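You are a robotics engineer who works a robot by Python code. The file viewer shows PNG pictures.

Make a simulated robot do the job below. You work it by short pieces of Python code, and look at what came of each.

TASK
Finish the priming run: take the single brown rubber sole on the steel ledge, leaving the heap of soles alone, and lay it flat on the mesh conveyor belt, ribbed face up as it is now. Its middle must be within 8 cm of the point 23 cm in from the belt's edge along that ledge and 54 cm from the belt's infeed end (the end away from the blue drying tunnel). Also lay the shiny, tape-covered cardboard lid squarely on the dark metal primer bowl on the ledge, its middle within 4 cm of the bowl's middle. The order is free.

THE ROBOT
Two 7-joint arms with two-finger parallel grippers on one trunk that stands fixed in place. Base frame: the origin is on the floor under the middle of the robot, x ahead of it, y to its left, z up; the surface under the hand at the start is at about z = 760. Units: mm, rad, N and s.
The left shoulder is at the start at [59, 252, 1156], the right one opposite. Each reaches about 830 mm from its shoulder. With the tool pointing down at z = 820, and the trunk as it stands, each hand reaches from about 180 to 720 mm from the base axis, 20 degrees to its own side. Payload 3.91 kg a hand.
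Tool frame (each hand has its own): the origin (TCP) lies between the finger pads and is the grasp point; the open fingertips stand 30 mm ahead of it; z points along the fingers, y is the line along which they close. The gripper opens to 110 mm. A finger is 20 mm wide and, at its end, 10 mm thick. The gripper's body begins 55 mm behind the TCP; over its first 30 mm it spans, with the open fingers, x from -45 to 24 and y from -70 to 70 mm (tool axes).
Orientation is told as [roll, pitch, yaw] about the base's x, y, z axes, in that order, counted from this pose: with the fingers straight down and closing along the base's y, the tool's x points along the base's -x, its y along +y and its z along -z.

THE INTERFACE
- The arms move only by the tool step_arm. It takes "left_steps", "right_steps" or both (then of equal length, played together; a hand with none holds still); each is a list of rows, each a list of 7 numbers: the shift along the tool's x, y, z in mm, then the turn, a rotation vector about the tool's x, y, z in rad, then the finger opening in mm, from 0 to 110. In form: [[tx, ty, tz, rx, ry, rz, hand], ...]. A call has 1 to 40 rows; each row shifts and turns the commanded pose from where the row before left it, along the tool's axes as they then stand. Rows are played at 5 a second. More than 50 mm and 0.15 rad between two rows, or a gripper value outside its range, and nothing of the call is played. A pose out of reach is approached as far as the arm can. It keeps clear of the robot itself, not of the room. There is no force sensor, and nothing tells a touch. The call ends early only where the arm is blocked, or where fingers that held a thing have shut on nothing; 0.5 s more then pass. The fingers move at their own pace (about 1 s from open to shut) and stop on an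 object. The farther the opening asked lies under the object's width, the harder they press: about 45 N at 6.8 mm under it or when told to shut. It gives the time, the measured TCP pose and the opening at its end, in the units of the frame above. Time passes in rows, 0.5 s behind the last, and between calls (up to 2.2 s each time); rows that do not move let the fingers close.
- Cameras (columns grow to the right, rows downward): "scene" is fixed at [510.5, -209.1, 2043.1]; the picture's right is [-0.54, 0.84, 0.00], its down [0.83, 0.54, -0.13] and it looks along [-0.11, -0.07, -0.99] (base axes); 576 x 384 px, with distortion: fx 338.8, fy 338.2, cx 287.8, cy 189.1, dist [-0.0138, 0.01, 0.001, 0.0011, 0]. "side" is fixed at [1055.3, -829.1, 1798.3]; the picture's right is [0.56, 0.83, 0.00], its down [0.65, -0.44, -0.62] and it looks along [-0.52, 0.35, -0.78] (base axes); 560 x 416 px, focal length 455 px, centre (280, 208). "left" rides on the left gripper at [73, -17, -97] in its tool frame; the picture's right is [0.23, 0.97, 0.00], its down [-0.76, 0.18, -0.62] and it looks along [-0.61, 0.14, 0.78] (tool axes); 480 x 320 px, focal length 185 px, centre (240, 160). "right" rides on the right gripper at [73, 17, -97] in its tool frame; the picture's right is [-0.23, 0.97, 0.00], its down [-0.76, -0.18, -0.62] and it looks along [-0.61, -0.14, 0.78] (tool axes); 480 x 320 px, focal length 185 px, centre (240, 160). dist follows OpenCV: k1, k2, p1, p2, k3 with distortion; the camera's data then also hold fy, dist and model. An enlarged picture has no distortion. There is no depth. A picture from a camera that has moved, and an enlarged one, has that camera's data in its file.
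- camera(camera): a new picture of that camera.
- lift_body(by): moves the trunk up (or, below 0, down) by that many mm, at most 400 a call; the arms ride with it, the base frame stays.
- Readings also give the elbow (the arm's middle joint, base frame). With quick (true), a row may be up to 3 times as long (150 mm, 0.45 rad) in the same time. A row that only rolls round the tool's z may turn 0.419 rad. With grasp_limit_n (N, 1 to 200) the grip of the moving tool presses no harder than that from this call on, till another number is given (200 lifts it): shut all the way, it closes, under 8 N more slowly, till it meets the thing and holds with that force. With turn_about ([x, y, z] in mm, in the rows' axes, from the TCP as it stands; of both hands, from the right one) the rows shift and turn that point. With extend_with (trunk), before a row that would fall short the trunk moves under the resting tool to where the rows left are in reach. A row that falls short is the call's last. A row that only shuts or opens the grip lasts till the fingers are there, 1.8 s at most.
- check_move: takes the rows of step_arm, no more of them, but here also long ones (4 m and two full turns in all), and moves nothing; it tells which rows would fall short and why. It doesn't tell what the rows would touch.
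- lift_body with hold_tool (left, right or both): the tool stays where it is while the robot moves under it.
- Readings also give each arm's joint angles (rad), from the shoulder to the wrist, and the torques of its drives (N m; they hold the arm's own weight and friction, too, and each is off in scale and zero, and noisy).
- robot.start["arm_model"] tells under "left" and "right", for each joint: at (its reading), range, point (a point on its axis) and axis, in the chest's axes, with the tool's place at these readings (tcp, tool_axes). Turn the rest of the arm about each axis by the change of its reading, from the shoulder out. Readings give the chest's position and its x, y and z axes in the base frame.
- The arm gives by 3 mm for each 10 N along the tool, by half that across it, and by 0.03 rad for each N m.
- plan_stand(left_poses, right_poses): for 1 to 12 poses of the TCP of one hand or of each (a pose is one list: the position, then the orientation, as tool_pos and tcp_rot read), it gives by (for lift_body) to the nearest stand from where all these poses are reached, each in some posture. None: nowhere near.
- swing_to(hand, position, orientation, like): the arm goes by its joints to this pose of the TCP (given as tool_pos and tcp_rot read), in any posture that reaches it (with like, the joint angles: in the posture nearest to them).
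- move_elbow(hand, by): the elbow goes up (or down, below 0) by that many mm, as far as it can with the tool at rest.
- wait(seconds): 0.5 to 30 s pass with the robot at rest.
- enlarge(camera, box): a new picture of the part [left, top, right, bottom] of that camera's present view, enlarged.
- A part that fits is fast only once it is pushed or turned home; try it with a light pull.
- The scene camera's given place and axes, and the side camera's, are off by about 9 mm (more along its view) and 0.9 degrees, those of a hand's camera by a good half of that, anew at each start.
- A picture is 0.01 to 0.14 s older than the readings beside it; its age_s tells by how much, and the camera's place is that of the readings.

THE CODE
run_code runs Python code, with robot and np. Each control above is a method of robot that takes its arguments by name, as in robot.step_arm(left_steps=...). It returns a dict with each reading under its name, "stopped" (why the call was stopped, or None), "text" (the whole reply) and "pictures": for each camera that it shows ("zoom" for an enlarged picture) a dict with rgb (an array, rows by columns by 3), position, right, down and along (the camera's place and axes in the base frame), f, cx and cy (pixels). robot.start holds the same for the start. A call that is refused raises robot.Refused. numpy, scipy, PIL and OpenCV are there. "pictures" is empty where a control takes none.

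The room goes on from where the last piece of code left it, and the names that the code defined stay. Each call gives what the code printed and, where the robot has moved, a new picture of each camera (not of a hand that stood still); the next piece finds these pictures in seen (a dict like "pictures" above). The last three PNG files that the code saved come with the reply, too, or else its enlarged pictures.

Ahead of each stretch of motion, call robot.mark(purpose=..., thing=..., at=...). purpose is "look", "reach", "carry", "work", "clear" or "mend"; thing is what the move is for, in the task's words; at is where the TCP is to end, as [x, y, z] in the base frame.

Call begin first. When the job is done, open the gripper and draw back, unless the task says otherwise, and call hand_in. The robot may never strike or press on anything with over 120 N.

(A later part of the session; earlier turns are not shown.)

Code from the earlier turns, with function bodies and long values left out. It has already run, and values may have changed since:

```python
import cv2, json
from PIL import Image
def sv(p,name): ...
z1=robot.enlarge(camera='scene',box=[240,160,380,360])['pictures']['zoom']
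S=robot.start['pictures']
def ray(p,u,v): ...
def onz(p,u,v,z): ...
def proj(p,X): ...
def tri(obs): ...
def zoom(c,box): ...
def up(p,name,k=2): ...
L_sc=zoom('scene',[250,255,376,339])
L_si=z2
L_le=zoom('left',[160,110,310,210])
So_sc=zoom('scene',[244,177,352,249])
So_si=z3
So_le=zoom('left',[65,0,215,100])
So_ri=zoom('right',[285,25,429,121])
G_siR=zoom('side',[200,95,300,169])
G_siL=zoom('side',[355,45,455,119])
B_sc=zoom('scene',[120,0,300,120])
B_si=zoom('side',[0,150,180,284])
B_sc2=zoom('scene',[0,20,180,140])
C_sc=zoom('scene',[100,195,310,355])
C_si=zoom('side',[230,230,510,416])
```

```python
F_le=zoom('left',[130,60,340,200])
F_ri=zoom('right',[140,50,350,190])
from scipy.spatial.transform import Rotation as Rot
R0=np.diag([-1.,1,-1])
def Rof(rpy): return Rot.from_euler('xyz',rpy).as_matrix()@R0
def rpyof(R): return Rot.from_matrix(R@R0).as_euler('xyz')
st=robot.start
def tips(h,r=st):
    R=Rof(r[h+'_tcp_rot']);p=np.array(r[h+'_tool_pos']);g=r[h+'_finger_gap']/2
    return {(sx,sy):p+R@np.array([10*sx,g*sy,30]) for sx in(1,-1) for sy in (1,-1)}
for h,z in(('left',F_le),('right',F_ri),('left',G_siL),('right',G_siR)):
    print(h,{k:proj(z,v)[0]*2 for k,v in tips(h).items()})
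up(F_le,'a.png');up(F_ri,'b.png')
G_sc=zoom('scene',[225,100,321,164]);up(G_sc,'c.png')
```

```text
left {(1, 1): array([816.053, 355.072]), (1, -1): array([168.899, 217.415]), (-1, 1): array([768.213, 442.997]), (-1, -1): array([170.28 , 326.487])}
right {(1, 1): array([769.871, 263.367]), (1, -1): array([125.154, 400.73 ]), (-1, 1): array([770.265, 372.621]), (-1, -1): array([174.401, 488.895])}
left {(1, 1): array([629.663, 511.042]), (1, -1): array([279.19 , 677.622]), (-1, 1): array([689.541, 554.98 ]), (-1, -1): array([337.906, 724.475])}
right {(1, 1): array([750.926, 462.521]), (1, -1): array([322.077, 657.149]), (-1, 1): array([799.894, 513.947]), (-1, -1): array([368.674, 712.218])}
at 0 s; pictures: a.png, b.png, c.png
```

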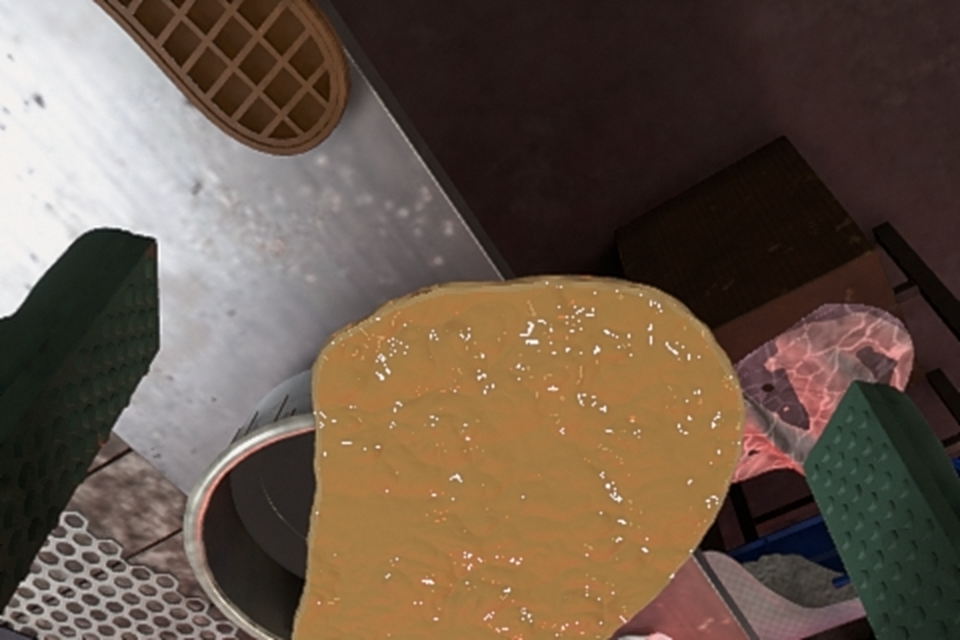

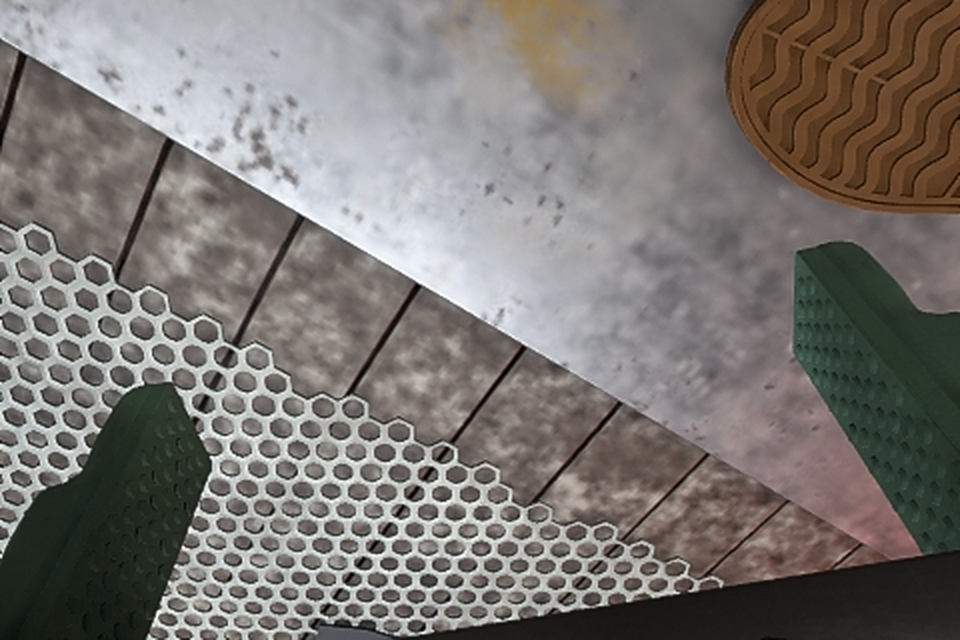

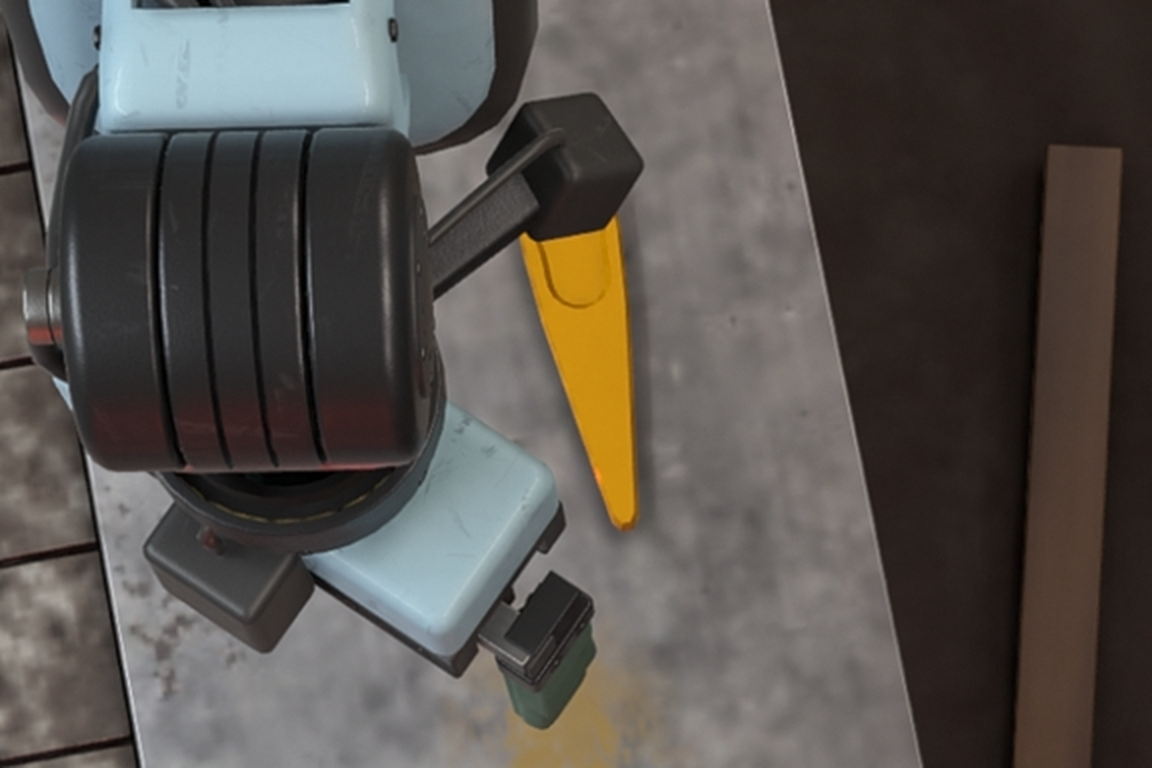

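```python
from scipy.optimize import least_squares
CN=['scene','side','left','right']
def corr(p,d):
    A=np.stack([p['right'],p['down'],p['along']],1)
    U,_,Vt=np.linalg.svd(A);A=U@Vt
    q=dict(p);A2=A@Rot.from_rotvec(d[3:]).as_matrix()
    q['position']=np.array(p['position'])+A@d[:3];q['right'],q['down'],q['along']=A2.T
    return q
pts={}
def add(name,cam,p,uv): pts.setdefault(name,[]).append((cam,p,np.array(uv,float)/2))
g_sc=[(552,371),(611,347),(570,410),(624,388),(587,460),(637,437),(606,507),(652,487),(621,545),(667,525),(636,583),(681,563),(650,619),(696,600),(663,656),(710,635),(677,692),(723,671)]
g_le=[(458,208),(502,139),(510,256),(551,192),(569,310),(606,254),(627,362),(660,314),(669,403),(703,357),(706,441),(741,396),(742,477),(778,434),(777,510),(813,470),(811,544),(847,504)]
g_ri=[(466,386),(522,310),(504,404),(559,336),(551,425),(601,366),(595,445),(641,393),(638,467),(682,413),(671,485),(714,430),(702,501),(745,447),(730,516),(776,462),(757,530),(805,478)]
g_si=[(548,413),(544,365),(593,413),(589,368),(644,412),(640,371),(694,412),(690,374),(737,414),(733,376),(776,415),(771,377),(813,416),(809,377),(852,417),(848,378),(890,417),(886,379)]
for i in range(18):
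    n='AB'[i%2]+str(i//2)
    add(n,'scene',So_sc,g_sc[i]);add(n,'left',So_le,g_le[i]);add(n,'right',So_ri,g_ri[i]);add(n,'side',So_si,g_si[i])
for i,(a,b,c) in enumerate([((685,615),(470,523),(382,568)),((631,596),(431,464),(385,511)),((644,686),(380,549),(290,555)),((543,708),(261,490),(228,476)),((537,755),(225,524),(177,488)),((670,719),(382,595),(251,590))]):
    add('s%d'%i,'side',So_si,a);add('s%d'%i,'left',So_le,b);add('s%d'%i,'scene',So_sc,c)
add('s7','scene',So_sc,(674,212));add('s7','right',So_ri,(509,97))
add('s8','scene',So_sc,(505,741));add('s8','side',So_si,(891,577));add('s8','left',F_le,(196,187))
add('toe','scene',So_sc,(442,66));add('toe','right',So_ri,(147,213));add('toe','side',So_si,(222,398))
for n,a,b in [('b1',(484,171),(307,518)),('b2',(446,58),(145,512)),('b3',(267,73),(63,748)),('b4',(359,124),(187,651)),('b5',(598,669),(976,600)),('b6',(570,539),(805,577)),('b7',(473,604),(869,729)),('t1',(808,685),(1031,376)),('t2',(849,677),(1030,335)),('t3',(836,733),(1093,371))]:
    add(n,'scene',C_sc,a);add(n,'side',C_si,b)
add('h1','scene',B_sc,(498,305));add('h1','side',B_si,(371,522))
add('rag','side',L_si,(1055,521));add('rag','left',L_le,(777,594));add('rag','scene',S['scene'],(663,735))
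add('brush','scene',G_sc,(624,526));add('brush','side',S['side'],(484,383))
add('box','scene',B_sc,(533,136));add('box','side',S['side'],(183,176))
add('box2','scene',B_sc,(733,101));add('box2','side',S['side'],(221,127))
known=[]
tl,tr=tips('left'),tips('right')
for k,uv in {(1,-1):(157,238),(-1,-1):(159,346),(1,1):(855,380),(-1,1):(804,466)}.items(): known.append(('left',F_le,tl[k],np.array(uv)/2))
for k,uv in {(1,1):(795,252),(-1,1):(793,355),(1,-1):(172,382),(-1,-1):(212,464)}.items(): known.append(('right',F_ri,tr[k],np.array(uv)/2))
for k,uv in {(1,1):(785,497),(-1,1):(832,541),(-1,-1):(391,741)}.items(): known.append(('side',G_siR,tr[k],np.array(uv)/2))
for k,uv in {(1,1):(667,547),(-1,1):(725,589),(-1,-1):(368,758)}.items(): known.append(('side',G_siL,tl[k],np.array(uv)/2))
names=list(pts)
X0=np.array([tri([(p,*uv) for c,p,uv in pts[n]])[0] for n in names])
scr={'left':[(160,473),(341,492),(698,529),(819,541)],'right':[(245,441),(344,428),(619,389),(751,370)]}
def res(x,detail=False):
    D={c:x[6*i:6*i+6] for i,c in enumerate(CN)};sx,sa,sb,sz=x[24:28];X=x[28:].reshape(-1,3);r=[];cache={}
    def cp(c,p):
        if id(p) not in cache: cache[id(p)]=corr(p,D[c])
        return cache[id(p)]
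    def e(c,p,Xn,uv):
        q=cp(c,p);return (proj(q,Xn)[0]-uv)/q['f']*((Xn-q['position'])@q['along'])
    for n,Xn in zip(names,X):
        ee=[e(c,p,Xn,uv) for c,p,uv in pts[n]]
        if detail: print(n,Xn.round(1),np.round([np.linalg.norm(a) for a in ee],1))
        for a,(c,p,uv) in zip(ee,pts[n]): r+=list(a/(0.6 if p['f']>500 else 2))
    for c,p,Xn,uv in known:
        a=e(c,p,Xn,uv);r+=list(a/(0.7 if c!='side' else 1.2))
        if detail: print(c,a)
    for h in scr:
        R=Rof(st[h+'_tcp_rot']);p0=np.array(st[h+'_tool_pos'])
        for y,uv in zip((-sa,-sb,sb,sa),scr[h]):
            a=e(h,S[h],p0+R@np.array([sx,y,sz]),np.array(uv)/2);r+=list(a/0.4)
            if detail: print('scr',h,a)
    r.append((sx-24)/1.5)
    for c in CN:
        k=1 if c in('scene','side') else .55
        r+=list(D[c][:3]/(np.array([6,6,12])*k))+list(D[c][3:]/(0.011*k))
    return np.array(r)
sol=least_squares(res,np.r_[np.zeros(24),24,50,30,-62,X0.ravel()],loss='soft_l1',f_scale=2,x_scale='jac')
res(sol.x,True);print(sol.x[:24].reshape(4,6),sol.x[24:28])
D={c:sol.x[6*i:6*i+6] for i,c in enumerate(CN)}
P=dict(zip(names,sol.x[28:].reshape(-1,3)))
```

```text
A0 [ 425.5 -226.4  769.6] [0.4 0.6 0.2 0.4]
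B0 [ 406.9 -213.6  769.1] [0.5 0.8 0.2 0.4]
A1 [ 433.9 -213.6  769.2] [0.9 0.7 0.5 0.3]
B1 [ 416.5 -201.6  769.3] [0.6 0.2 0.2 0.3]
A2 [ 444.  -198.5  769.2] [0.5 0.3 0.7 0.4]
B2 [ 428.  -187.9  769.5] [0.3 0.2 0.3 0.4]
A3 [ 453.9 -183.4  768.4] [0.5 0.5 0.7 0.9]
B3 [ 439.5 -173.8  769.1] [0.  0.3 0.5 0.6]
A4 [ 462.5 -171.1  769.8] [0.5 0.3 0.8 0.5]
B4 [ 447.9 -161.4  769.6] [0.6 0.3 0.4 0.4]
A5 [ 470.6 -159.9  770.2] [0.1 0.3 0.8 0.8]
B5 [ 455.9 -150.2  769.4] [0.3 0.2 0.3 0.2]
A6 [ 478.4 -148.9  770.2] [0.2 0.1 0.8 1.1]
B6 [ 463.8 -139.   769.3] [0.1 0.1 0.2 0.2]
A7 [ 486.2 -138.   769.6] [0.5 0.3 0.4 0.6]
B7 [ 471.4 -128.   769.1] [0.2 0.3 0.2 0.2]
A8 [ 494.  -127.1  769.1] [0.5 0.2 0.3 0.5]
B8 [ 479.2 -117.1  768.8] [0.3 0.3 0.4 0.4]
s0 [ 516.2 -237.1  759.2] [0.3 0.5 0.4]
s1 [ 499.6 -247.3  759.3] [0.1 0.3 0.5]
s2 [ 531.2 -267.   758.7] [0.2 0.2 0.1]
s3 [ 520.2 -301.   759.2] [0.1 0.1 0.2]
s4 [ 533.9 -314.2  759.3] [0.2 0.4 0.6]
s5 [ 547.5 -269.1  759.1] [0.7 0.8 2.7]
s7 [ 352.5 -221.6  760.1] [0. 0.]
s8 [ 542.4 -167.   758.5] [0.1 0.  0.9]
toe [ 356.7 -319.6  770.8] [0.2 0.3 0.4]
b1 [ 719.5 -533.9  752.4] [0.1 0.1]
b2 [ 663.4 -612.6  753.5] [0.4 0.4]
b3 [ 753.4 -723.8  754. ] [0.2 0.2]
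b4 [ 745.7 -637.9  753. ] [0.8 0.8]
b5 [ 975.8 -237.7  751.6] [0.9 0.9]
b6 [ 910.5 -311.4  751.8] [0. 0.]
b7 [ 992.  -344.7  751.4] [0.5 0.5]
t1 [896.3 -97.1 750. ] [0.4 0.4]
t2 [875.4 -73.5 747.3] [0.5 0.5]
t3 [914.8 -58.6 745.4] [0. 0.]
h1 [  90.4 -935.3  755.1] [0. 0.]
rag [820.9 194.9 760.8] [0.5 0.4 2.5]
brush [ 246.1 -434.4  767. ] [0.1 1.5]
box [ 165.5 -717.5 1204.2] [0.2 3. ]
box2 [ 106.2 -654.2 1208. ] [0.1 1.2]
left [ 0.486 -0.408]
left [0.651 0.69 ]
left [-0.276 -0.31 ]
left [-0.749  0.689]
right [-0.128 -0.479]
right [-0.169 -0.015]
right [ 0.185 -0.423]
right [0.862 0.464]
side [-1.185 -1.078]
side [-0.719  0.629]
side [1.173 0.264]
side [-0.889 -1.378]
side [-0.367 -0.856]
side [ 0.623 -0.661]
scr left [ 0.045 -0.211]
scr left [ 0.03  -0.159]
scr left [-0.061  0.028]
scr left [-0.035  0.193]
scr right [-0.048  0.369]
scr right [-0.173  0.106]
scr right [-0.119 -0.099]
scr right [-0.066 -0.144]
[[-2.124 -1.096 -8.363 -0.002  0.002 -0.02 ]
 [-2.314 -3.002  3.31   0.004 -0.003 -0.002]
 [-2.231 -5.102  9.471  0.    -0.002  0.003]
 [-6.94   4.73  -6.278  0.002  0.005 -0.004]] [ 23.796  44.961  24.622 -63.815]
at 0 s; pictures: none, as the robot has not moved
```

```python
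cs=lambda p:corr(p,D['scene']); ci=lambda p:corr(p,D['side']); cl=lambda p:corr(p,D['left']); cr=lambda p:corr(p,D['right'])
def o2(p,u,v,z): return onz(p,u/2,v/2,z)
E=np.array([o2(cs(C_sc),754,0,760),o2(cs(C_sc),889,767,760),o2(cs(B_sc),693,767,760),o2(ci(B_si),243,347,760),o2(ci(B_si),1119,497,760),o2(ci(C_si),0,125,760),o2(ci(C_si),1119,311,760),o2(cr(F_ri),0,37,760),o2(cr(F_ri),890,558,760)])
print(E)
m=E[:,:2].mean(0);u=np.linalg.svd(E[:,:2]-m)[2][0];u*=np.sign(u[1]);n=np.array([u[1],-u[0]])
print('u',u,np.degrees(np.arctan2(u[1],u[0])),'n',n,(E[:,:2]-m)@n)
O=E[3,:2]-n*((E[3,:2]-m)@n)
def UN(X): X=np.atleast_2d(X)[:,:2]-O; return np.stack([X@u,X@n],1)
print('O',O)
for nm,X in [('ledge end robot side',o2(cs(B_sc),962,60,760)),('guard inner near',o2(ci(B_si),403,381,762)),('guard outer near',o2(ci(B_si),150,337,762)),('frame end',o2(ci(B_si),187,287,755)),
 ('guard inner far',o2(cs(B_sc2),198,337,762)),('guard outer far',o2(cs(B_sc2),178,144,762)),('far ledge end',o2(cs(B_sc2),181,215,760)),('slat far edge',o2(cs(B_sc2),222,428,748)),('mesh far',o2(cs(B_sc2),308,417,750)),
 ('mesh near',o2(ci(B_si),371,511,750)),('mesh near2',o2(ci(C_si),624,326,750)),('slat near',o2(ci(B_si),523,418,748)),('slat near',o2(ci(B_si),656,440,748)),('slat near',o2(ci(B_si),789,463,748)),('slat near',o2(ci(B_si),1060,510,748)),('slat near',o2(ci(C_si),611,241,748)),
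 ('pink1 toe',o2(cs(S['scene']),256,360,755)),('pink1 heel',o2(cs(S['scene']),130,368,755)),('pink2 toe',o2(cs(C_sc),653,315,755))]+[(k,P[k]) for k in('b1','b2','b3','box','box2','toe','A8','brush')]:
    print(nm,X.round(0),UN(X).round(0))
def mask(p,lo,hi):
    hsv=cv2.cvtColor(p['rgb'],cv2.COLOR_RGB2HSV);mk=cv2.inRange(hsv,np.array(lo),np.array(hi))
    mk=cv2.morphologyEx(mk,cv2.MORPH_CLOSE,np.ones((5,5),np.uint8))
    c=max(cv2.findContours(mk,cv2.RETR_EXTERNAL,cv2.CHAIN_APPROX_NONE)[0],key=cv2.contourArea)
    mk=np.zeros_like(mk);cv2.drawContours(mk,[c],-1,255,-1);mk=cv2.morphologyEx(mk,cv2.MORPH_OPEN,cv2.getStructuringElement(cv2.MORPH_ELLIPSE,(15,15)))
    return max(cv2.findContours(mk,cv2.RETR_EXTERNAL,cv2.CHAIN_APPROX_NONE)[0],key=cv2.contourArea)[:,0].astype(float)+.5
LC=[(cs(L_sc),mask(L_sc,(9,100,90),(30,255,255))),(ci(L_si),mask(L_si,(9,100,80),(30,255,255))),(cl(L_le),mask(L_le,(11,100,90),(30,255,255)))]
ims=[]
for p,c in LC:
    im=p['rgb'].copy();cv2.polylines(im,[c.astype(np.int32)],True,(0,255,0),1);ims.append(cv2.resize(im,(int(im.shape[1]*400/im.shape[0]),400)))
Image.fromarray(np.hstack(ims)).save('a.png')
from scipy.spatial import cKDTree
def onpl(p,c,pl,c0=np.array([640,30])):
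    d=p['along']+np.outer((c[:,0]-p['cx'])/p['f'],p['right'])+np.outer((c[:,1]-p['cy'])/p['f'],p['down']);o=p['position']
    nn=np.array([-pl[1],-pl[2],1]);t=((np.r_[c0,pl[0]]-o)@nn)/(d@nn);return o+d*t[:,None]
def rl(pl):
    Q=[onpl(p,c,pl) for p,c in LC];T=cKDTree(Q[0]);return np.r_[T.query(Q[1])[0],T.query(Q[2])[0]]
s=least_squares(rl,[860,0.001,0.001],x_scale=[10,.1,.1],diff_step=[1e-3,1e-1,1e-1]);print(s.x,np.sqrt(np.mean(s.fun**2)))
for z in range(840,890,4): print(z,np.sqrt(np.mean(rl([z,0,0])**2)))
```

```text
[[ 486.902 -433.33   760.   ]
 [ 908.017  -13.083  760.   ]
 [ 272.832 -650.503  760.   ]
 [ -39.99  -954.682  760.   ]
 [ 268.785 -648.302  760.   ]
 [ 373.764 -547.31   760.   ]
 [ 897.794  -21.164  760.   ]
 [ 290.58  -625.206  760.   ]
 [ 677.343 -239.949  760.   ]]
u [0.708 0.706] 44.90542286587828 n [ 0.706 -0.708] [ 0.922  0.554  3.62  -1.772 -0.796  1.783 -0.939 -1.768 -1.604]
O [ -38.74  -955.937]
ledge end robot side [-217. -782.  760.] [[  -4. -249.]]
guard inner near [  24. -898.  762.] [[86.  3.]]
guard outer near [ -68. -989.  762.] [[-45.   3.]]
frame end [ -98. -967.  755.] [[-50. -34.]]
guard inner far [  557. -1425.   762.] [[ 91. 753.]]
guard outer far [  463. -1519.   762.] [[-42. 753.]]
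far ledge end [  500. -1488.   760.] [[  6. 757.]]
slat far edge [  597. -1386.   748.] [[146. 753.]]
mesh far [  560. -1344.   750.] [[150. 698.]]
mesh near [  80. -934.  750.] [[99. 68.]]
mesh near2 [ 727. -288.  750.] [[1014.   67.]]
slat near [  64. -859.  748.] [[141.   3.]]
slat near [ 111. -811.  748.] [[208.   3.]]
slat near [ 158. -765.  748.] [[274.   3.]]
slat near [ 251. -672.  748.] [[406.   4.]]
slat near [ 674. -251.  748.] [[1002.    4.]]
pink1 toe [ 686. -834.  755.] [[600. 426.]]
pink1 heel [  836. -1028.   755.] [[569. 669.]]
pink2 toe [ 735. -357.  755.] [[971. 122.]]
b1 [ 720. -534.  752.] [[835. 236.]]
b2 [ 663. -613.  753.] [[740. 252.]]
b3 [ 753. -724.  754.] [[725. 395.]]
box [ 166. -717. 1204.] [[313. -25.]]
box2 [ 106. -654. 1208.] [[ 316. -111.]]
toe [ 357. -320.  771.] [[ 729. -172.]]
A8 [ 494. -127.  769.] [[ 962. -211.]]
brush [ 246. -434.  767.] [[ 570. -168.]]
[847.463   0.004   0.01 ] 0.9780551910883115
840 4.42192426771525
844 2.2261835900124307
848 1.0919882634173834
852 2.8046927914947024
856 5.011097398433123
860 7.276349952622903
864 9.543017300892858
868 11.792054312411203
872 14.014139033555837
876 16.19017650963723
880 18.340453399784703
884 20.474774238215577
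888 22.590339678711103
at 0 s; pictures: a.png
```

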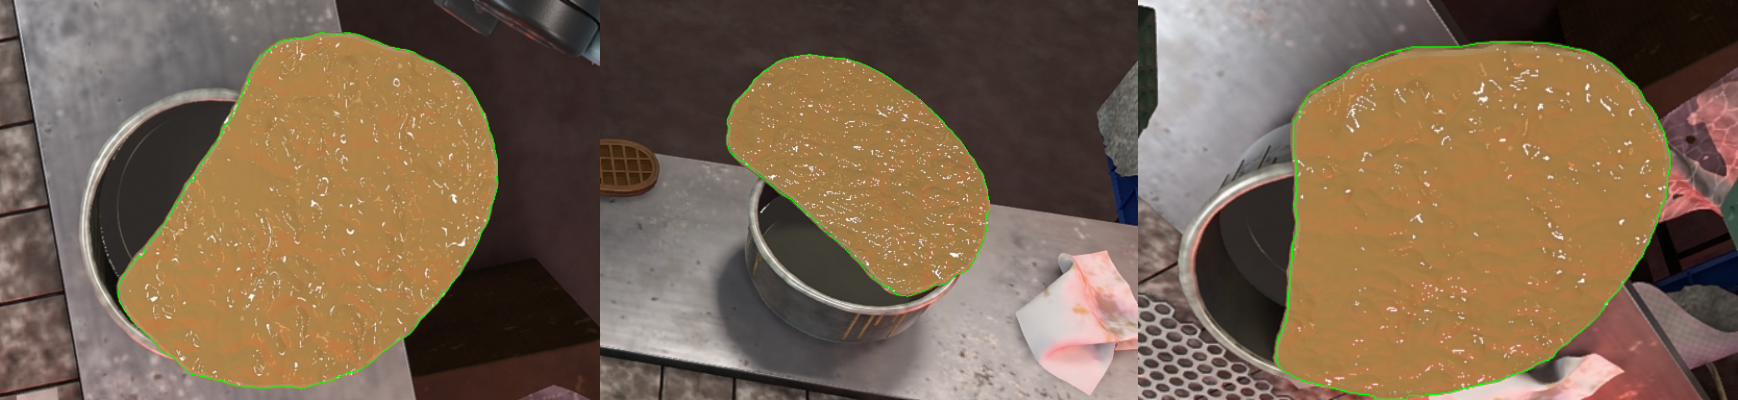

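```python
rim=[(cs(L_sc),[(450,182),(400,179),(330,194),(270,226),(215,277),(180,340),(163,420),(170,510),(200,580),(250,638),(300,671)]),
 (ci(L_si),[(333,385),(319,430),(327,495),(370,560),(440,612),(520,640),(600,646),(680,626),(730,591)]),
 (cl(L_le),[(240,270),(190,283),(135,313),(92,362),(78,420),(95,490),(145,548),(210,587)])]
def rr(x):
    return np.concatenate([np.linalg.norm(onpl(p,np.array(c)/2,[x[2],0,0])[:,:2]-x[:2],axis=1)-x[3] for p,c in rim])
s=least_squares(rr,[690,-40,845,100]);BW=s.x;print('bowl',BW,np.std(s.fun),UN(BW[:2]))
LO=onpl(*LC[0],[848,0,0])
M=cv2.moments(LO[:,:2].astype(np.float32));LCn=np.array([M['m10'],M['m01']])/M['m00'];print('lid centroid',LCn,'axis',np.degrees(.5*np.arctan2(2*M['mu11'],M['mu20']-M['mu02'])),cv2.minAreaRect(LO[:,:2].astype(np.float32)))
sc_c=mask(So_sc,(8,100,50),(25,255,255));SO=onpl(cs(So_sc),sc_c,[768,0,0])
M=cv2.moments(SO[:,:2].astype(np.float32));SCn=np.array([M['m10'],M['m01']])/M['m00'];sa=.5*np.arctan2(2*M['mu11'],M['mu20']-M['mu02']);print('sole',SCn,np.degrees(sa),cv2.minAreaRect(SO[:,:2].astype(np.float32)))
ax=np.array([np.cos(sa),np.sin(sa)]);ay=np.array([-ax[1],ax[0]]);q=np.stack([(SO[:,:2]-SCn)@ax,(SO[:,:2]-SCn)@ay],1)
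for t in range(-110,140,10):
    w=q[abs(q[:,0]-t)<1,1];print(t,round(w.min(),1),round(w.max(),1),round(np.ptp(w),1))
# plan view
def ortho(p,z,x0,x1,y0,y1,k=2):
    xs=np.arange(x1,x0,-1/k);ys=np.arange(y1,y0,-1/k);Y,X=np.meshgrid(ys,xs)
    uv=proj(p,np.stack([X.ravel(),Y.ravel(),np.full(X.size,z)],1)).reshape(*X.shape,2).astype(np.float32)-.5
    im=cv2.remap(p['rgb'],uv[...,0],uv[...,1],cv2.INTER_LINEAR)
    return im,(lambda Q:np.stack([(y1-np.atleast_2d(Q)[:,1])*k,(x1-np.atleast_2d(Q)[:,0])*k],1).astype(np.int32))
im,f=ortho(cs(z1),848,420,860,-200,220)
th=np.linspace(0,2*np.pi,100);circ=np.stack([np.cos(th),np.sin(th)],1)
cv2.polylines(im,[f(BW[:2]+circ*(BW[3]+4))],True,(0,255,255),1);cv2.polylines(im,[f(LO[:,:2]-LCn+BW[:2])],True,(0,255,0),1)
cv2.circle(im,tuple(map(int,f(LCn)[0])),4,(255,0,0),-1);cv2.circle(im,tuple(map(int,f(BW[:2])[0])),4,(0,255,255),-1)
Image.fromarray(im).save('a.png')
dl=LO[:,:2]-LCn;an=np.degrees(np.arctan2(dl[:,1],dl[:,0]))%360
print({a:round(np.linalg.norm(dl[np.argmin(abs(an-a))])) for a in range(0,360,10)})
X_si=zoom('side',[0,40,230,211]);up(X_si,'b.png')
E_le=zoom('left',[215,105,295,158]);up(E_le,'c.png')
```

```text
bowl [692.785 -52.067 840.047  94.603] 0.6508217583555715 [[1156.196 -123.776]]
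lid centroid [641.797   5.54 ] axis -12.387514803842901 ((644.440185546875, 10.888969421386719), (281.58502197265625, 203.71180725097656), 1.2032092809677124)
sole [ 419.807 -220.531] 57.33579075791439 ((420.3621826171875, -213.29824829101562), (264.6550598144531, 97.76885986328125), 60.68681716918945)
-110 -32.4 27.0 59.4
-100 -38.9 33.9 72.8
-90 -43.1 40.3 83.4
-80 -46.1 44.0 90.0
-70 -47.7 46.7 94.5
-60 -48.8 48.5 97.3
-50 -48.9 49.0 97.9
-40 -47.9 48.9 96.9
-30 -46.4 48.1 94.5
-20 -43.3 46.3 89.6
-10 -40.5 44.2 84.7
0 -37.0 41.9 78.9
10 -33.6 39.8 73.4
20 -31.4 38.1 69.5
30 -30.5 36.4 66.9
40 -30.3 35.3 65.6
50 -31.2 34.2 65.4
60 -32.0 33.5 65.5
70 -33.9 33.0 66.9
80 -35.3 32.9 68.2
90 -36.6 33.4 70.0
100 -36.9 33.0 69.8
110 -36.0 31.3 67.4
120 -32.9 28.0 60.9
130 -26.4 20.6 47.0
{0: 138, 10: 130, 20: 122, 30: 119, 40: 113, 50: 110, 60: 105, 70: 104, 80: 102, 90: 104, 100: 108, 110: 113, 120: 119, 130: 128, 140: 135, 150: 138, 160: 142, 170: 140, 180: 134, 190: 130, 200: 131, 210: 129, 220: 125, 230: 123, 240: 112, 250: 99, 260: 93, 270: 90, 280: 92, 290: 97, 300: 104, 310: 117, 320: 146, 330: 156, 340: 149, 350: 145}
at 0 s; pictures: a.png, b.png, c.png
```

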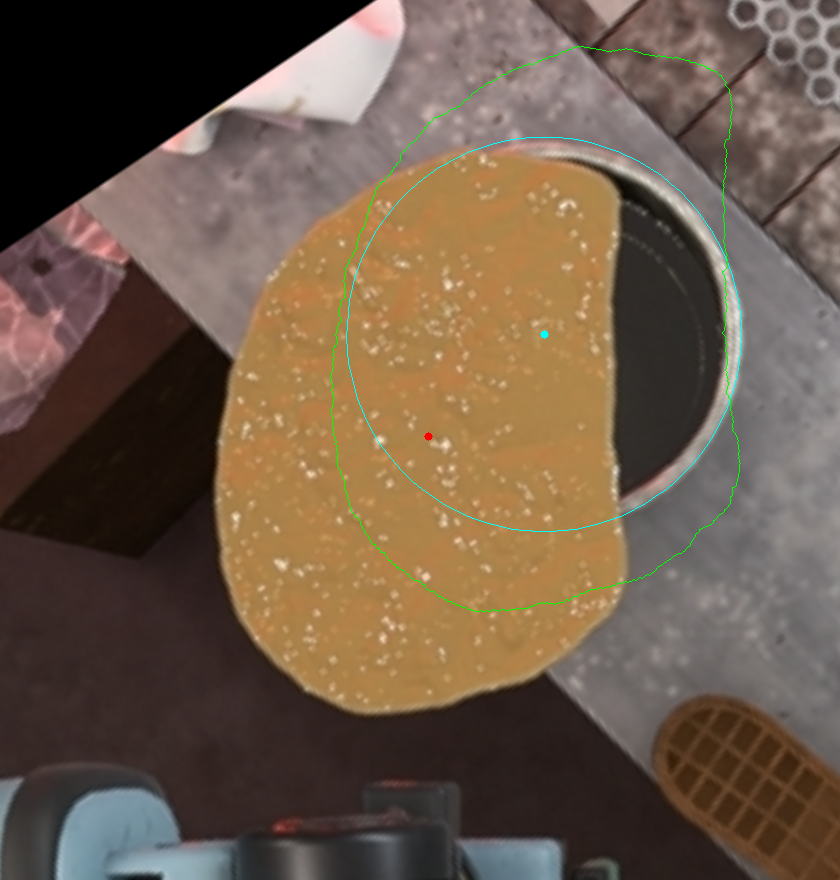

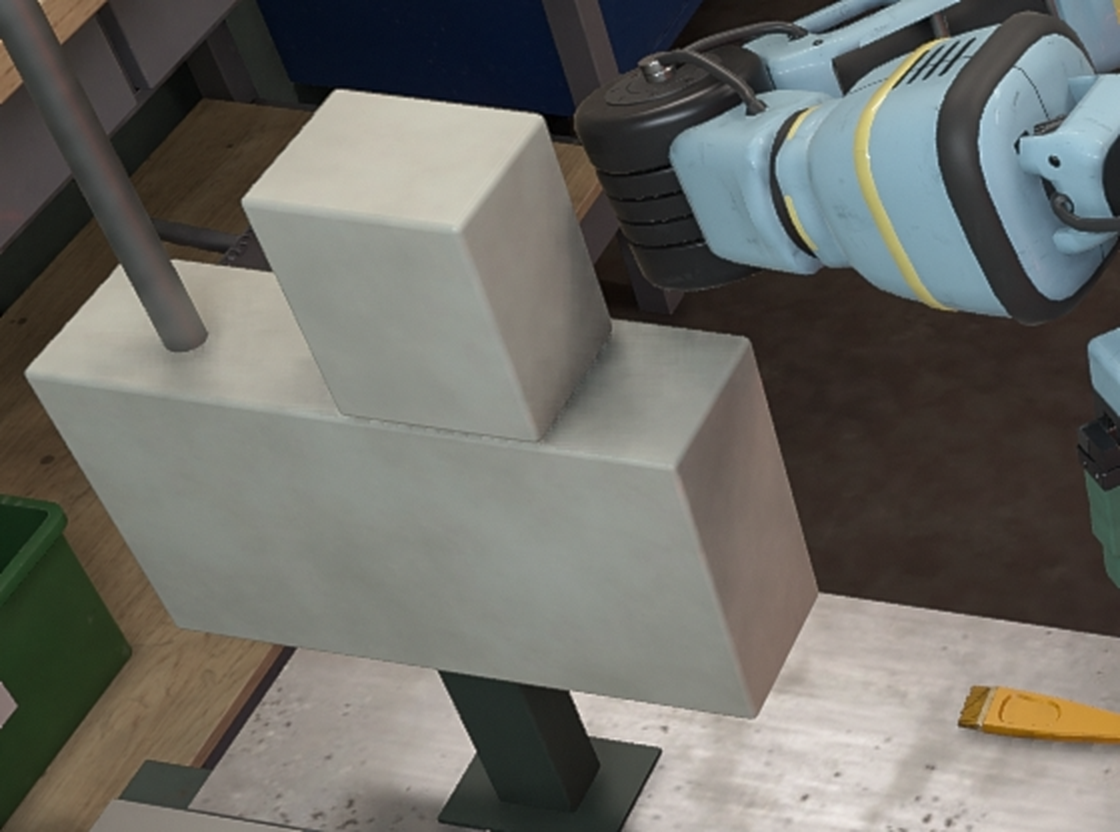

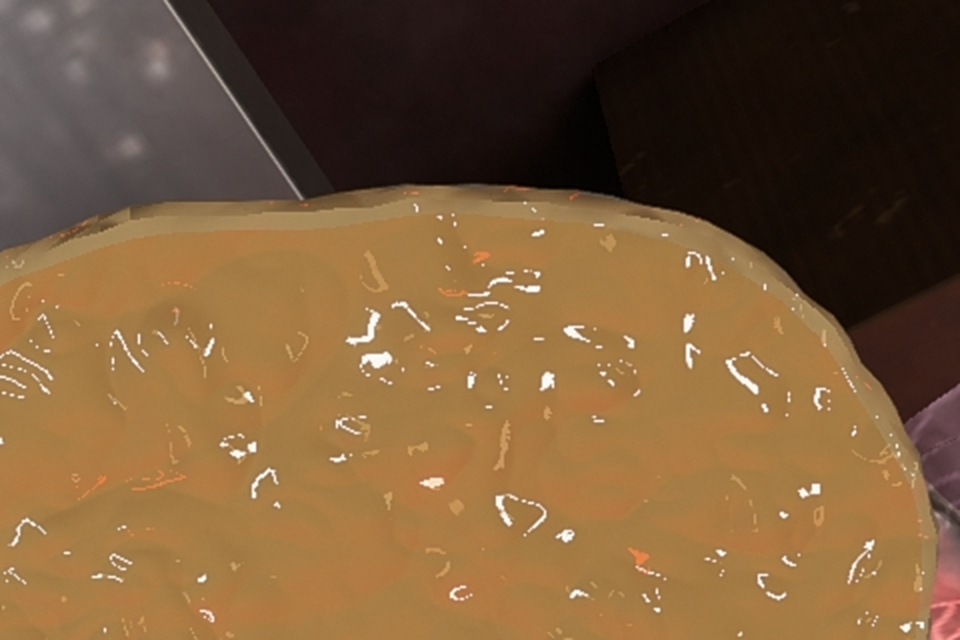

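```python
for nm,a,b in[('up belt',(533,136),(460,230)),('up robot',(733,101),(541,115)),('low belt',(626,429),(676,468)),('step',(601,292),(540,441))]:
    X,e=tri([(cs(B_sc),a[0]/2,a[1]/2),(ci(X_si),b[0]/2,b[1]/2)]);print(nm,X.round(),UN(X).round(),e)
    if nm=='low belt': zl=X[2]
X=o2(ci(X_si),749,338,zl);print(X,UN(X))
def Rz(a): return Rot.from_euler('z',a,degrees=True).as_matrix()
def Ry(a): return Rot.from_euler('y',a,degrees=True).as_matrix()
def pose(r,h): return np.array(r[h+'_tool_pos'],float),Rof(r[h+'_tcp_rot'])
def row(p,R,p2,R2,g): return list(R.T@(p2-p))+list(Rot.from_matrix(R.T@R2).as_rotvec())+[float(g)]
def W(U,N,z): return np.r_[O+U*u+N*n,z]
pr,Rr=pose(st,'right');pl_,Rl=pose(st,'left')
T=W(570,255,783);print(T)
for yaw,tilt in[(57,0),(-45,0),(-45,20),(-45,30),(0,0)]:
    R=Rz(yaw)@Ry(-tilt)@R0
    print(yaw,tilt,robot.plan_stand(right_poses=[list(T)+list(rpyof(R))])['text'])
    print(robot.check_move(right_steps=[row(pr,Rr,T,R,110)])['text'])
for sgn in(1,-1):
    zt=np.array([np.cos(np.radians(-30)),np.sin(np.radians(-30)),0]);yt=np.array([0,0,sgn]);R=np.stack([np.cross(yt,zt),yt,zt],1)
    print(sgn,rpyof(R),robot.check_move(left_steps=[row(pl_,Rl,np.array([460,110,847.]),R,50)]))
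```

```text
up belt [ 168. -714. 1208.] [[317. -25.]] [0.8, 0.8]
up robot [ 107. -654. 1208.] [[ 316. -111.]] [0.1, 0.1]
low belt [ 213. -666. 1079.] [[383. -28.]] [0.1, 0.1]
step [ 164. -714. 1084.] [[315. -28.]] [0.4, 0.4]
[ 143.015 -597.689 1079.194] [[ 381.633 -125.43 ]]
[ 544.99  -734.161  783.   ]
57 0 by: None
right hand would fall short: row 1 (row 1: joint 1 at its end (1 is at the shoulder); short by 80.0 mm and 0.175 rad; no clear posture reaches the last pose from here; with extend_with the robot looks for a place from which the rows are in reach)
-45 0 by: None
right hand would fall short: row 1 (row 1: joint 1 at its end (1 is at the shoulder); short by 80.0 mm and 0.14 rad; no clear posture reaches the last pose from here; with extend_with the robot looks for a place from which the rows are in reach)
-45 20 by: -300.0
right hand would fall short: row 1 (row 1: the arm is stretched; short by 9.0 mm and 0.017 rad; the last pose is in reach with the trunk moved by -50.0 mm; with extend_with the robot looks for a place from which the rows are in reach)
-45 30 by: -300.0
every row is in reach
0 0 by: None
right hand would fall short: row 1 (row 1: joint 1 at its end (1 is at the shoulder); short by 80.0 mm and 0.0 rad; no clear posture reaches the last pose from here; with extend_with the robot looks for a place from which the rows are in reach)
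1 [ 1.571  0.    -2.094] {'stopped': None, 'text': 'left hand would fall short: row 1 (row 1: joint 3, 5 at its end (1 is at the shoulder); short by 79.0 mm and 0.698 rad; another posture of the arm reaches the last pose; with extend_with the robot looks for a place from which the rows are in reach)', 'left hand would fall short': 'row 1 (row 1: joint 3, 5 at its end (1 is at the shoulder); short by 79.0 mm and 0.698 rad; another posture of the arm reaches the last pose; with extend_with the robot looks for a place from which the rows are in reach)', 'pictures': {}}
-1 [-1.571  0.     1.047] {'stopped': None, 'text': 'every row is in reach', 'every row is in reach': '', 'pictures': {}}
at 0 s; pictures: scene, side
```

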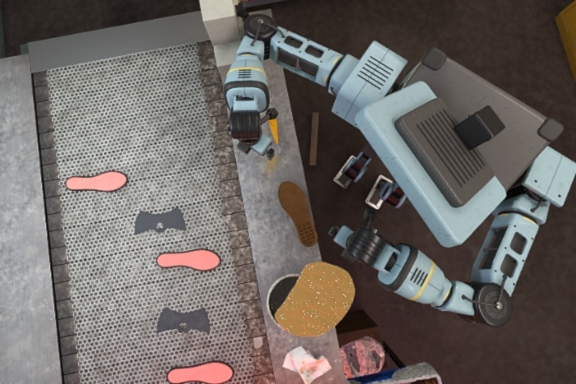

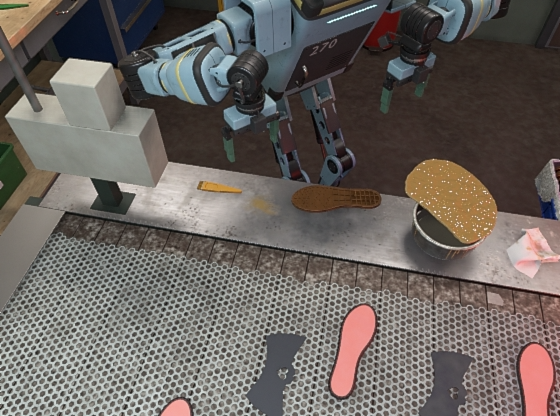

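```python
from scipy.special import comb
from scipy.spatial.transform import Slerp
def bez(Ps,s):
    k=len(Ps)-1;return sum(comb(k,i)*s**i*(1-s)**(k-i)*np.array(Ps[i],float) for i in range(k+1))
def ease(t): return (1-np.cos(np.pi*t))/2
def path(Ps,Ra,Rb,ga,gb,N,rspan=(0,1)):
    sl=Slerp([0,1],Rot.from_matrix([Ra,Rb]));out=[]
    for i in range(1,N+1):
        t=i/N;tr=ease(np.clip((t-rspan[0])/(rspan[1]-rspan[0]),0,1))
        out.append((bez(Ps,ease(t)),sl(tr).as_matrix(),ga+(gb-ga)*min(1,t*2)))
    return out
def rows(p,R,way):
    r=[]
    for p2,R2,g in way: r.append([float(a) for a in row(p,R,p2,R2,g)]);p,R=p2,R2
    a=np.array(r);print('rows',len(r),'max step',np.linalg.norm(a[:,:3],axis=1).max().round(1),'max turn',np.linalg.norm(a[:,3:6],axis=1).max().round(3))
    return r
hd=np.radians(-28);zt=np.array([np.cos(hd),np.sin(hd),0]);yt=np.array([0,0,-1.]);RL=np.stack([np.cross(yt,zt),yt,zt],1)
edge=np.r_[LCn+dl[np.argmin(abs(an-152))],847.5];print('edge',edge)
GL=edge-3*zt;preL=edge-62*zt
shift=np.array([48,-61,0.])
print('tip to bowl centre after',np.linalg.norm((GL+shift+30*zt)[:2]-BW[:2]))
wayL=path([pl_,[425,60,1010],preL-50*zt+[0,0,15],preL],Rl,RL,110,46,22,(0,.9))
rL=rows(pl_,Rl,wayL)
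full=rows(pl_,Rl,wayL+[(GL,RL,46),(GL+[0,0,15],RL,46),(GL+shift+[0,0,15],RL,46),(GL+shift,RL,46),(GL+shift-80*zt,RL,46),(np.array([430,140,920.]),RL,46)])
print(robot.check_move(left_steps=full)['text'])
AM=st['arm_model']
def fk(h,q,r=st):
    m=AM[h];Rm=np.eye(3);t=np.zeros(3);J=[];A=[]
    for a,p,x,qq in zip(m['at'],m['point'],m['axis'],q):
        p=np.array(p);x=np.array(x);J.append(Rm@p+t);A.append(Rm@x)
        Q=Rot.from_rotvec(x/np.linalg.norm(x)*(qq-a)).as_matrix();t=t+Rm@(p-Q@p);Rm=Rm@Q
    C=np.array(r['chest axes']).T;c=np.array(r['chest position'])
    return C@(Rm@np.array(m['tcp'])+t)+c,C@Rm@np.array(m['tool_axes']).T,np.array(J)@C.T+c,np.array(A)@C.T
for h in('left','right'): print(fk(h,st[h+'_joint angles'])[:3])
def sim(h,q,way,r=st):
    q=np.array(q,float);out=[];lo,hi=np.array(AM[h]['range']).T
    for p,R,g in way:
        for it in range(30):
            pp,RR,J,A=fk(h,q,r);e=np.r_[(p-pp)/300,Rot.from_matrix(R@RR.T).as_rotvec()]
            Jm=np.vstack([np.cross(A,pp-J).T/300,A.T]);q=np.clip(q+.5*Jm.T@np.linalg.solve(Jm@Jm.T+1e-3*np.eye(6),e),lo,hi)
        out.append((q.copy(),J[3],J[5]))
    return out
for q,e,w in sim('left',st['left_joint angles'],wayL)[::3]: print(q,e.round(),w.round())
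```

```text
edge [519.345  70.81  847.5  ]
tip to bowl centre after 112.88665020772268
rows 22 max step 24.1 max turn 0.146
rows 28 max step 133.0 max turn 0.146
every row is in reach
(array([ 429.997,  -39.61 , 1074.123]), array([[-1.   , -0.001, -0.001],
       [-0.001,  1.   ,  0.001],
       [ 0.001,  0.001, -1.   ]]), array([[  58.612,  182.204, 1157.292],
       [  58.598,  252.204, 1157.292],
       [ 155.756,  264.34 , 1176.617],
       [ 385.563,  263.184, 1225.231],
       [ 419.753,  167.67 , 1241.802],
       [ 430.103,  -39.75 , 1264.149],
       [ 430.049,  -39.709, 1209.158]]))
(array([ 342.899, -439.489, 1049.926]), array([[-1.   ,  0.001, -0.   ],
       [ 0.001,  1.   ,  0.   ],
       [ 0.   ,  0.   , -1.   ]]), array([[  58.684, -181.796, 1157.292],
       [  58.698, -251.796, 1157.292],
       [  59.073, -351.395, 1149.951],
       [  88.296, -584.287, 1142.466],
       [ 180.826, -554.954, 1176.106],
       [ 342.895, -439.474, 1239.861],
       [ 342.86 , -439.45 , 1184.87 ]]))
[ 2.199  0.132 -1.474  1.636 -1.374  1.671 -1.613] [ 386.  267. 1225.] [ 429.  -36. 1264.]
[ 2.157  0.274 -1.471  1.828 -1.48   1.537 -1.492] [ 383.  314. 1210.] [ 412.    8. 1245.]
[ 2.036  0.533 -1.494  2.146 -1.798  1.292 -1.255] [ 360.  396. 1169.] [ 376.   88. 1190.]
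[ 1.74   0.807 -1.54   2.384 -2.448  1.034 -0.943] [ 302.  472. 1092.] [ 331.  165. 1092.]
[ 0.688  0.755 -0.812  2.356 -2.862  0.797 -1.165] [145. 466. 915.] [296. 204. 978.]
[ 0.23   0.353 -0.408  2.164 -2.862  0.377 -1.679] [ 21. 356. 842.] [286. 204. 890.]
[ 0.214  0.266 -0.396  2.031 -2.862  0.157 -1.697] [ 15. 328. 835.] [291. 192. 851.]
[ 0.23   0.255 -0.401  2.004 -2.862  0.143 -1.698] [ 20. 325. 833.] [297. 189. 847.]
at 0 s; pictures: scene, side
```

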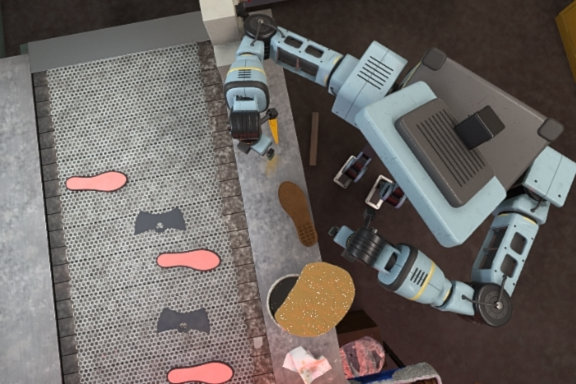

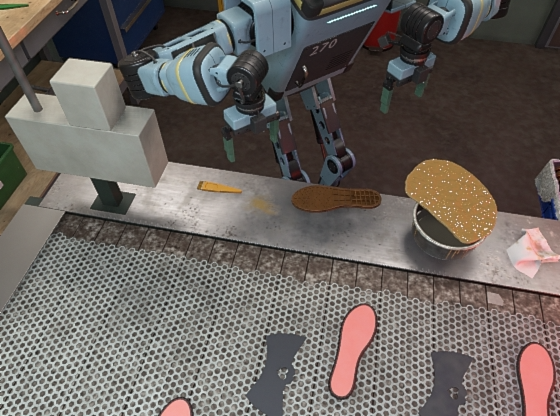

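```python
robot.mark(purpose='reach',thing='tape-covered cardboard lid',at=[float(a) for a in GL])
r=robot.step_arm(left_steps=rL);print(r['text']);print(preL,rpyof(RL))
```

```text
time_s: 5.6
left_tool_pos: [464.3, 99.0, 847.8]
left_tcp_rot: [-1.568, -0.006, 1.081]
left_finger_gap: 46.0
left_joint angles: [0.213, 0.218, -0.37, 2.009, -2.637, 0.166, -1.957]
left_joint torques: [4.88, -1.12, 0.52, 8.89, 0.0, -0.89, -0.02]
left_elbow: [13.7, 311.5, 827.2]
right_tool_pos: [342.7, -439.6, 1049.3]
right_tcp_rot: [0.001, -0.001, 0.0]
right_finger_gap: 110.0
right_joint angles: [0.48, 1.499, 0.281, 2.178, 1.702, -1.88, 0.62]
right_joint torques: [7.32, 12.19, 8.08, -0.46, 0.07, -0.2, -0.11]
right_elbow: [86.5, -587.1, 1141.2]
left joints allow a turn about the tool's z of: [1.222, -1.396]
trunk travel left (down, up): [-418.0, 96.0]
chest position: [40.6, 0.2, 1165.5]
chest axes: [[0.9072, 0.0, -0.4208], [0.0, 1.0, 0.0], [0.4208, 0.0, 0.9072]]
[464.602  99.917 847.5  ] [-1.571  0.     1.082]
at 6 s; pictures: scene, left, side
```

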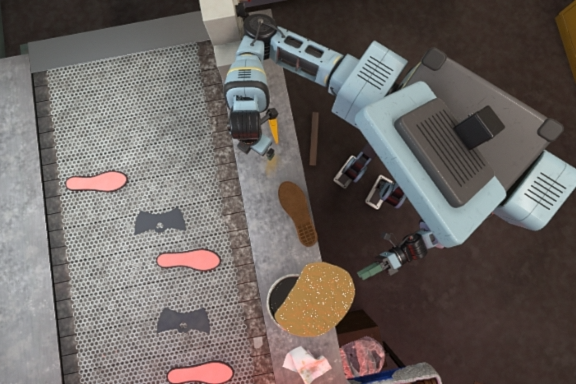

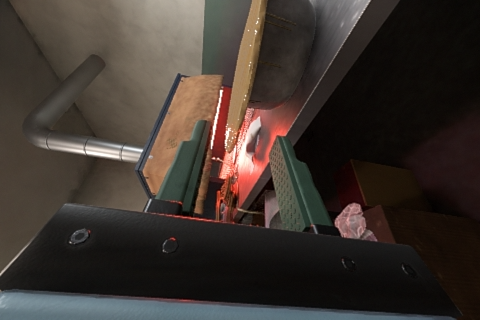

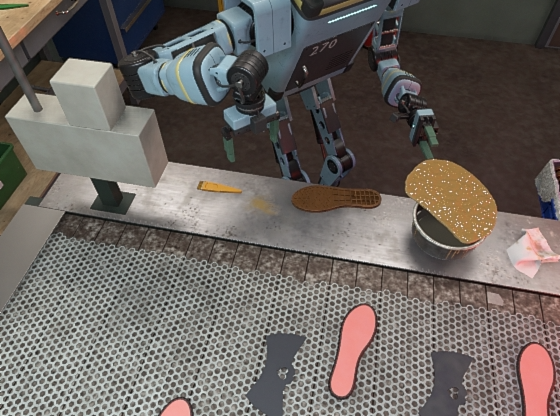

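```python
Z=zoom('left',[130,0,385,170]);q=cl(Z)
im=cv2.resize(Z['rgb'],None,fx=3,fy=3,interpolation=cv2.INTER_CUBIC)
def dr(im,q,X,c,k=3):
    for a in proj(q,X)*k: cv2.circle(im,(int(a[0]),int(a[1])),1,c,-1)
near=LO[(an>110)&(an<260)][::6].copy()
for z,c in((844,(0,255,0)),(850,(0,255,255))):
    near[:,2]=z;dr(im,q,near,c)
dr(im,q,np.c_[BW[:2]+circ*98.6,np.full(100,840)],(255,0,255))
for k,v in tips('left',r).items(): cv2.circle(im,tuple(map(int,proj(q,v)[0]*3)),4,(255,255,0),1)
Image.fromarray(im).save('a.png')
```

```text
at 6 s; pictures: a.png
```

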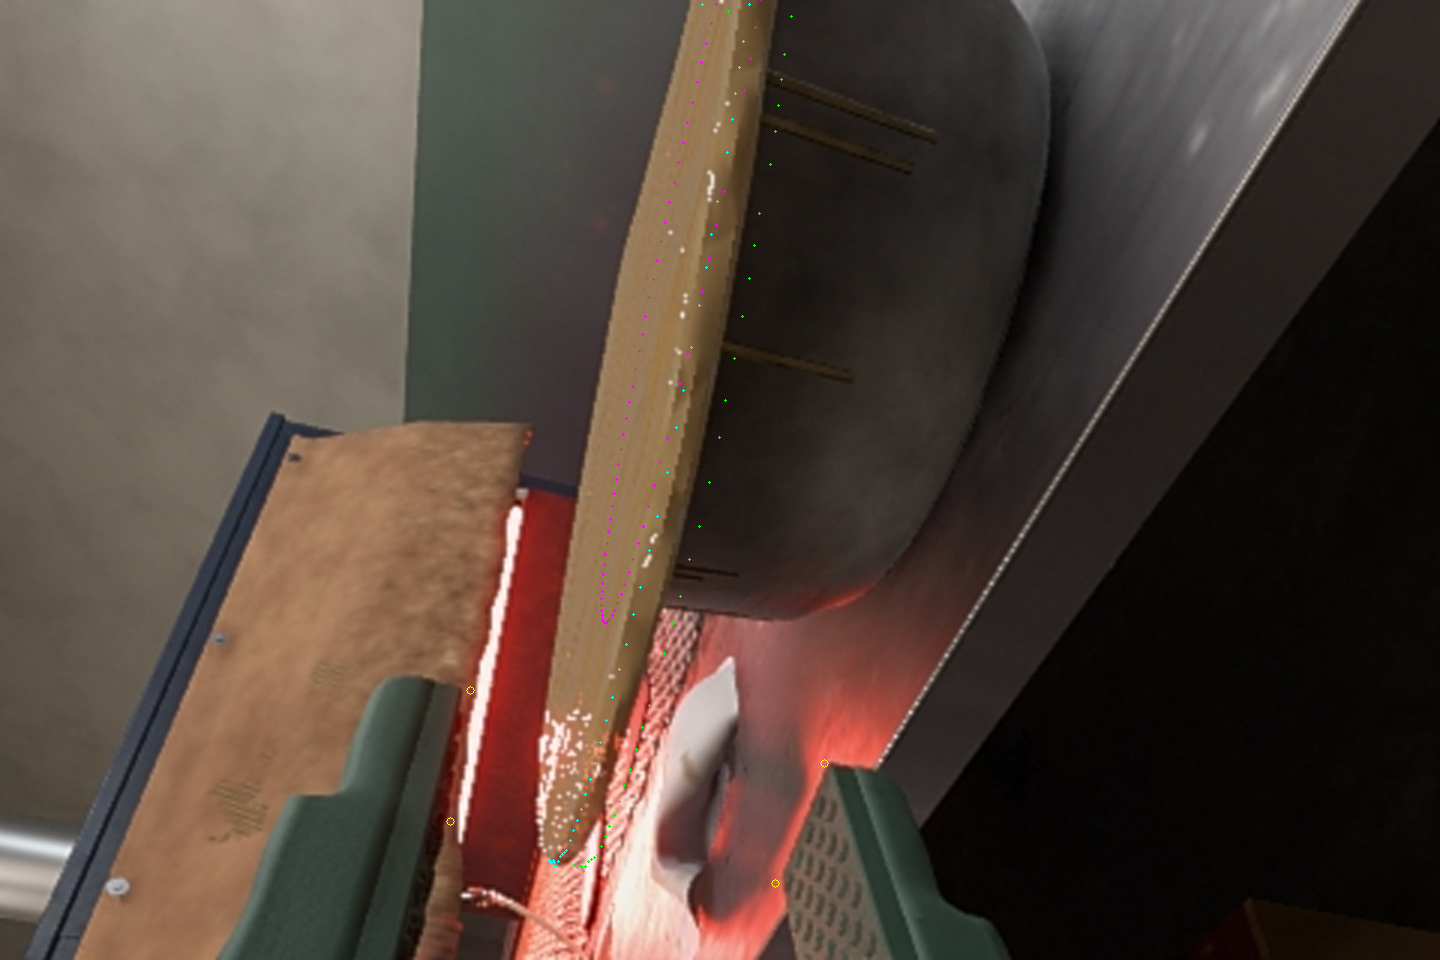

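```python
GL=edge-1*zt;GL[2]=848.8
w=path([preL,GL],RL,RL,46,30,6)+[(GL,RL,0)]
r=robot.step_arm(left_steps=rows(preL,RL,w),grasp_limit_n=25);print(r['text']);print(GL)
Z=zoom('left',[130,0,385,170]);Z2=zoom('scene',[250,255,376,339]);Z3=zoom('side',[380,140,530,280])
```

```text
rows 7 max step 15.3 max turn 0.0
time_s: 8.9
left_tool_pos: [517.3, 70.1, 848.4]
left_tcp_rot: [-1.573, 0.006, 1.079]
left_finger_gap: 5.2
left_joint angles: [0.361, 0.082, -0.353, 1.845, -2.471, 0.215, -2.173]
left_joint torques: [7.73, -3.14, -0.03, 9.27, 0.18, -0.84, 0.01]
left_elbow: [63.8, 269.5, 822.6]
right_tool_pos: [342.7, -439.6, 1049.3]
right_tcp_rot: [0.001, -0.001, 0.0]
right_finger_gap: 110.0
right_joint angles: [0.48, 1.497, 0.281, 2.178, 1.7, -1.88, 0.62]
right_joint torques: [7.29, 11.78, 8.08, -0.47, 0.07, -0.22, -0.1]
right_elbow: [86.5, -587.1, 1141.2]
left joints allow a turn about the tool's z of: [1.222, -0.873]
trunk travel left (down, up): [-418.0, 96.0]
chest position: [40.5, 0.2, 1165.8]
chest axes: [[0.9074, 0.0, -0.4202], [0.0, 1.0, 0.0], [0.4202, 0.0, 0.9074]]
[518.462  71.279 848.8  ]
at 9 s; pictures: scene, left, side, 041_zoom.png, 042_zoom.png, 043_zoom.png
```

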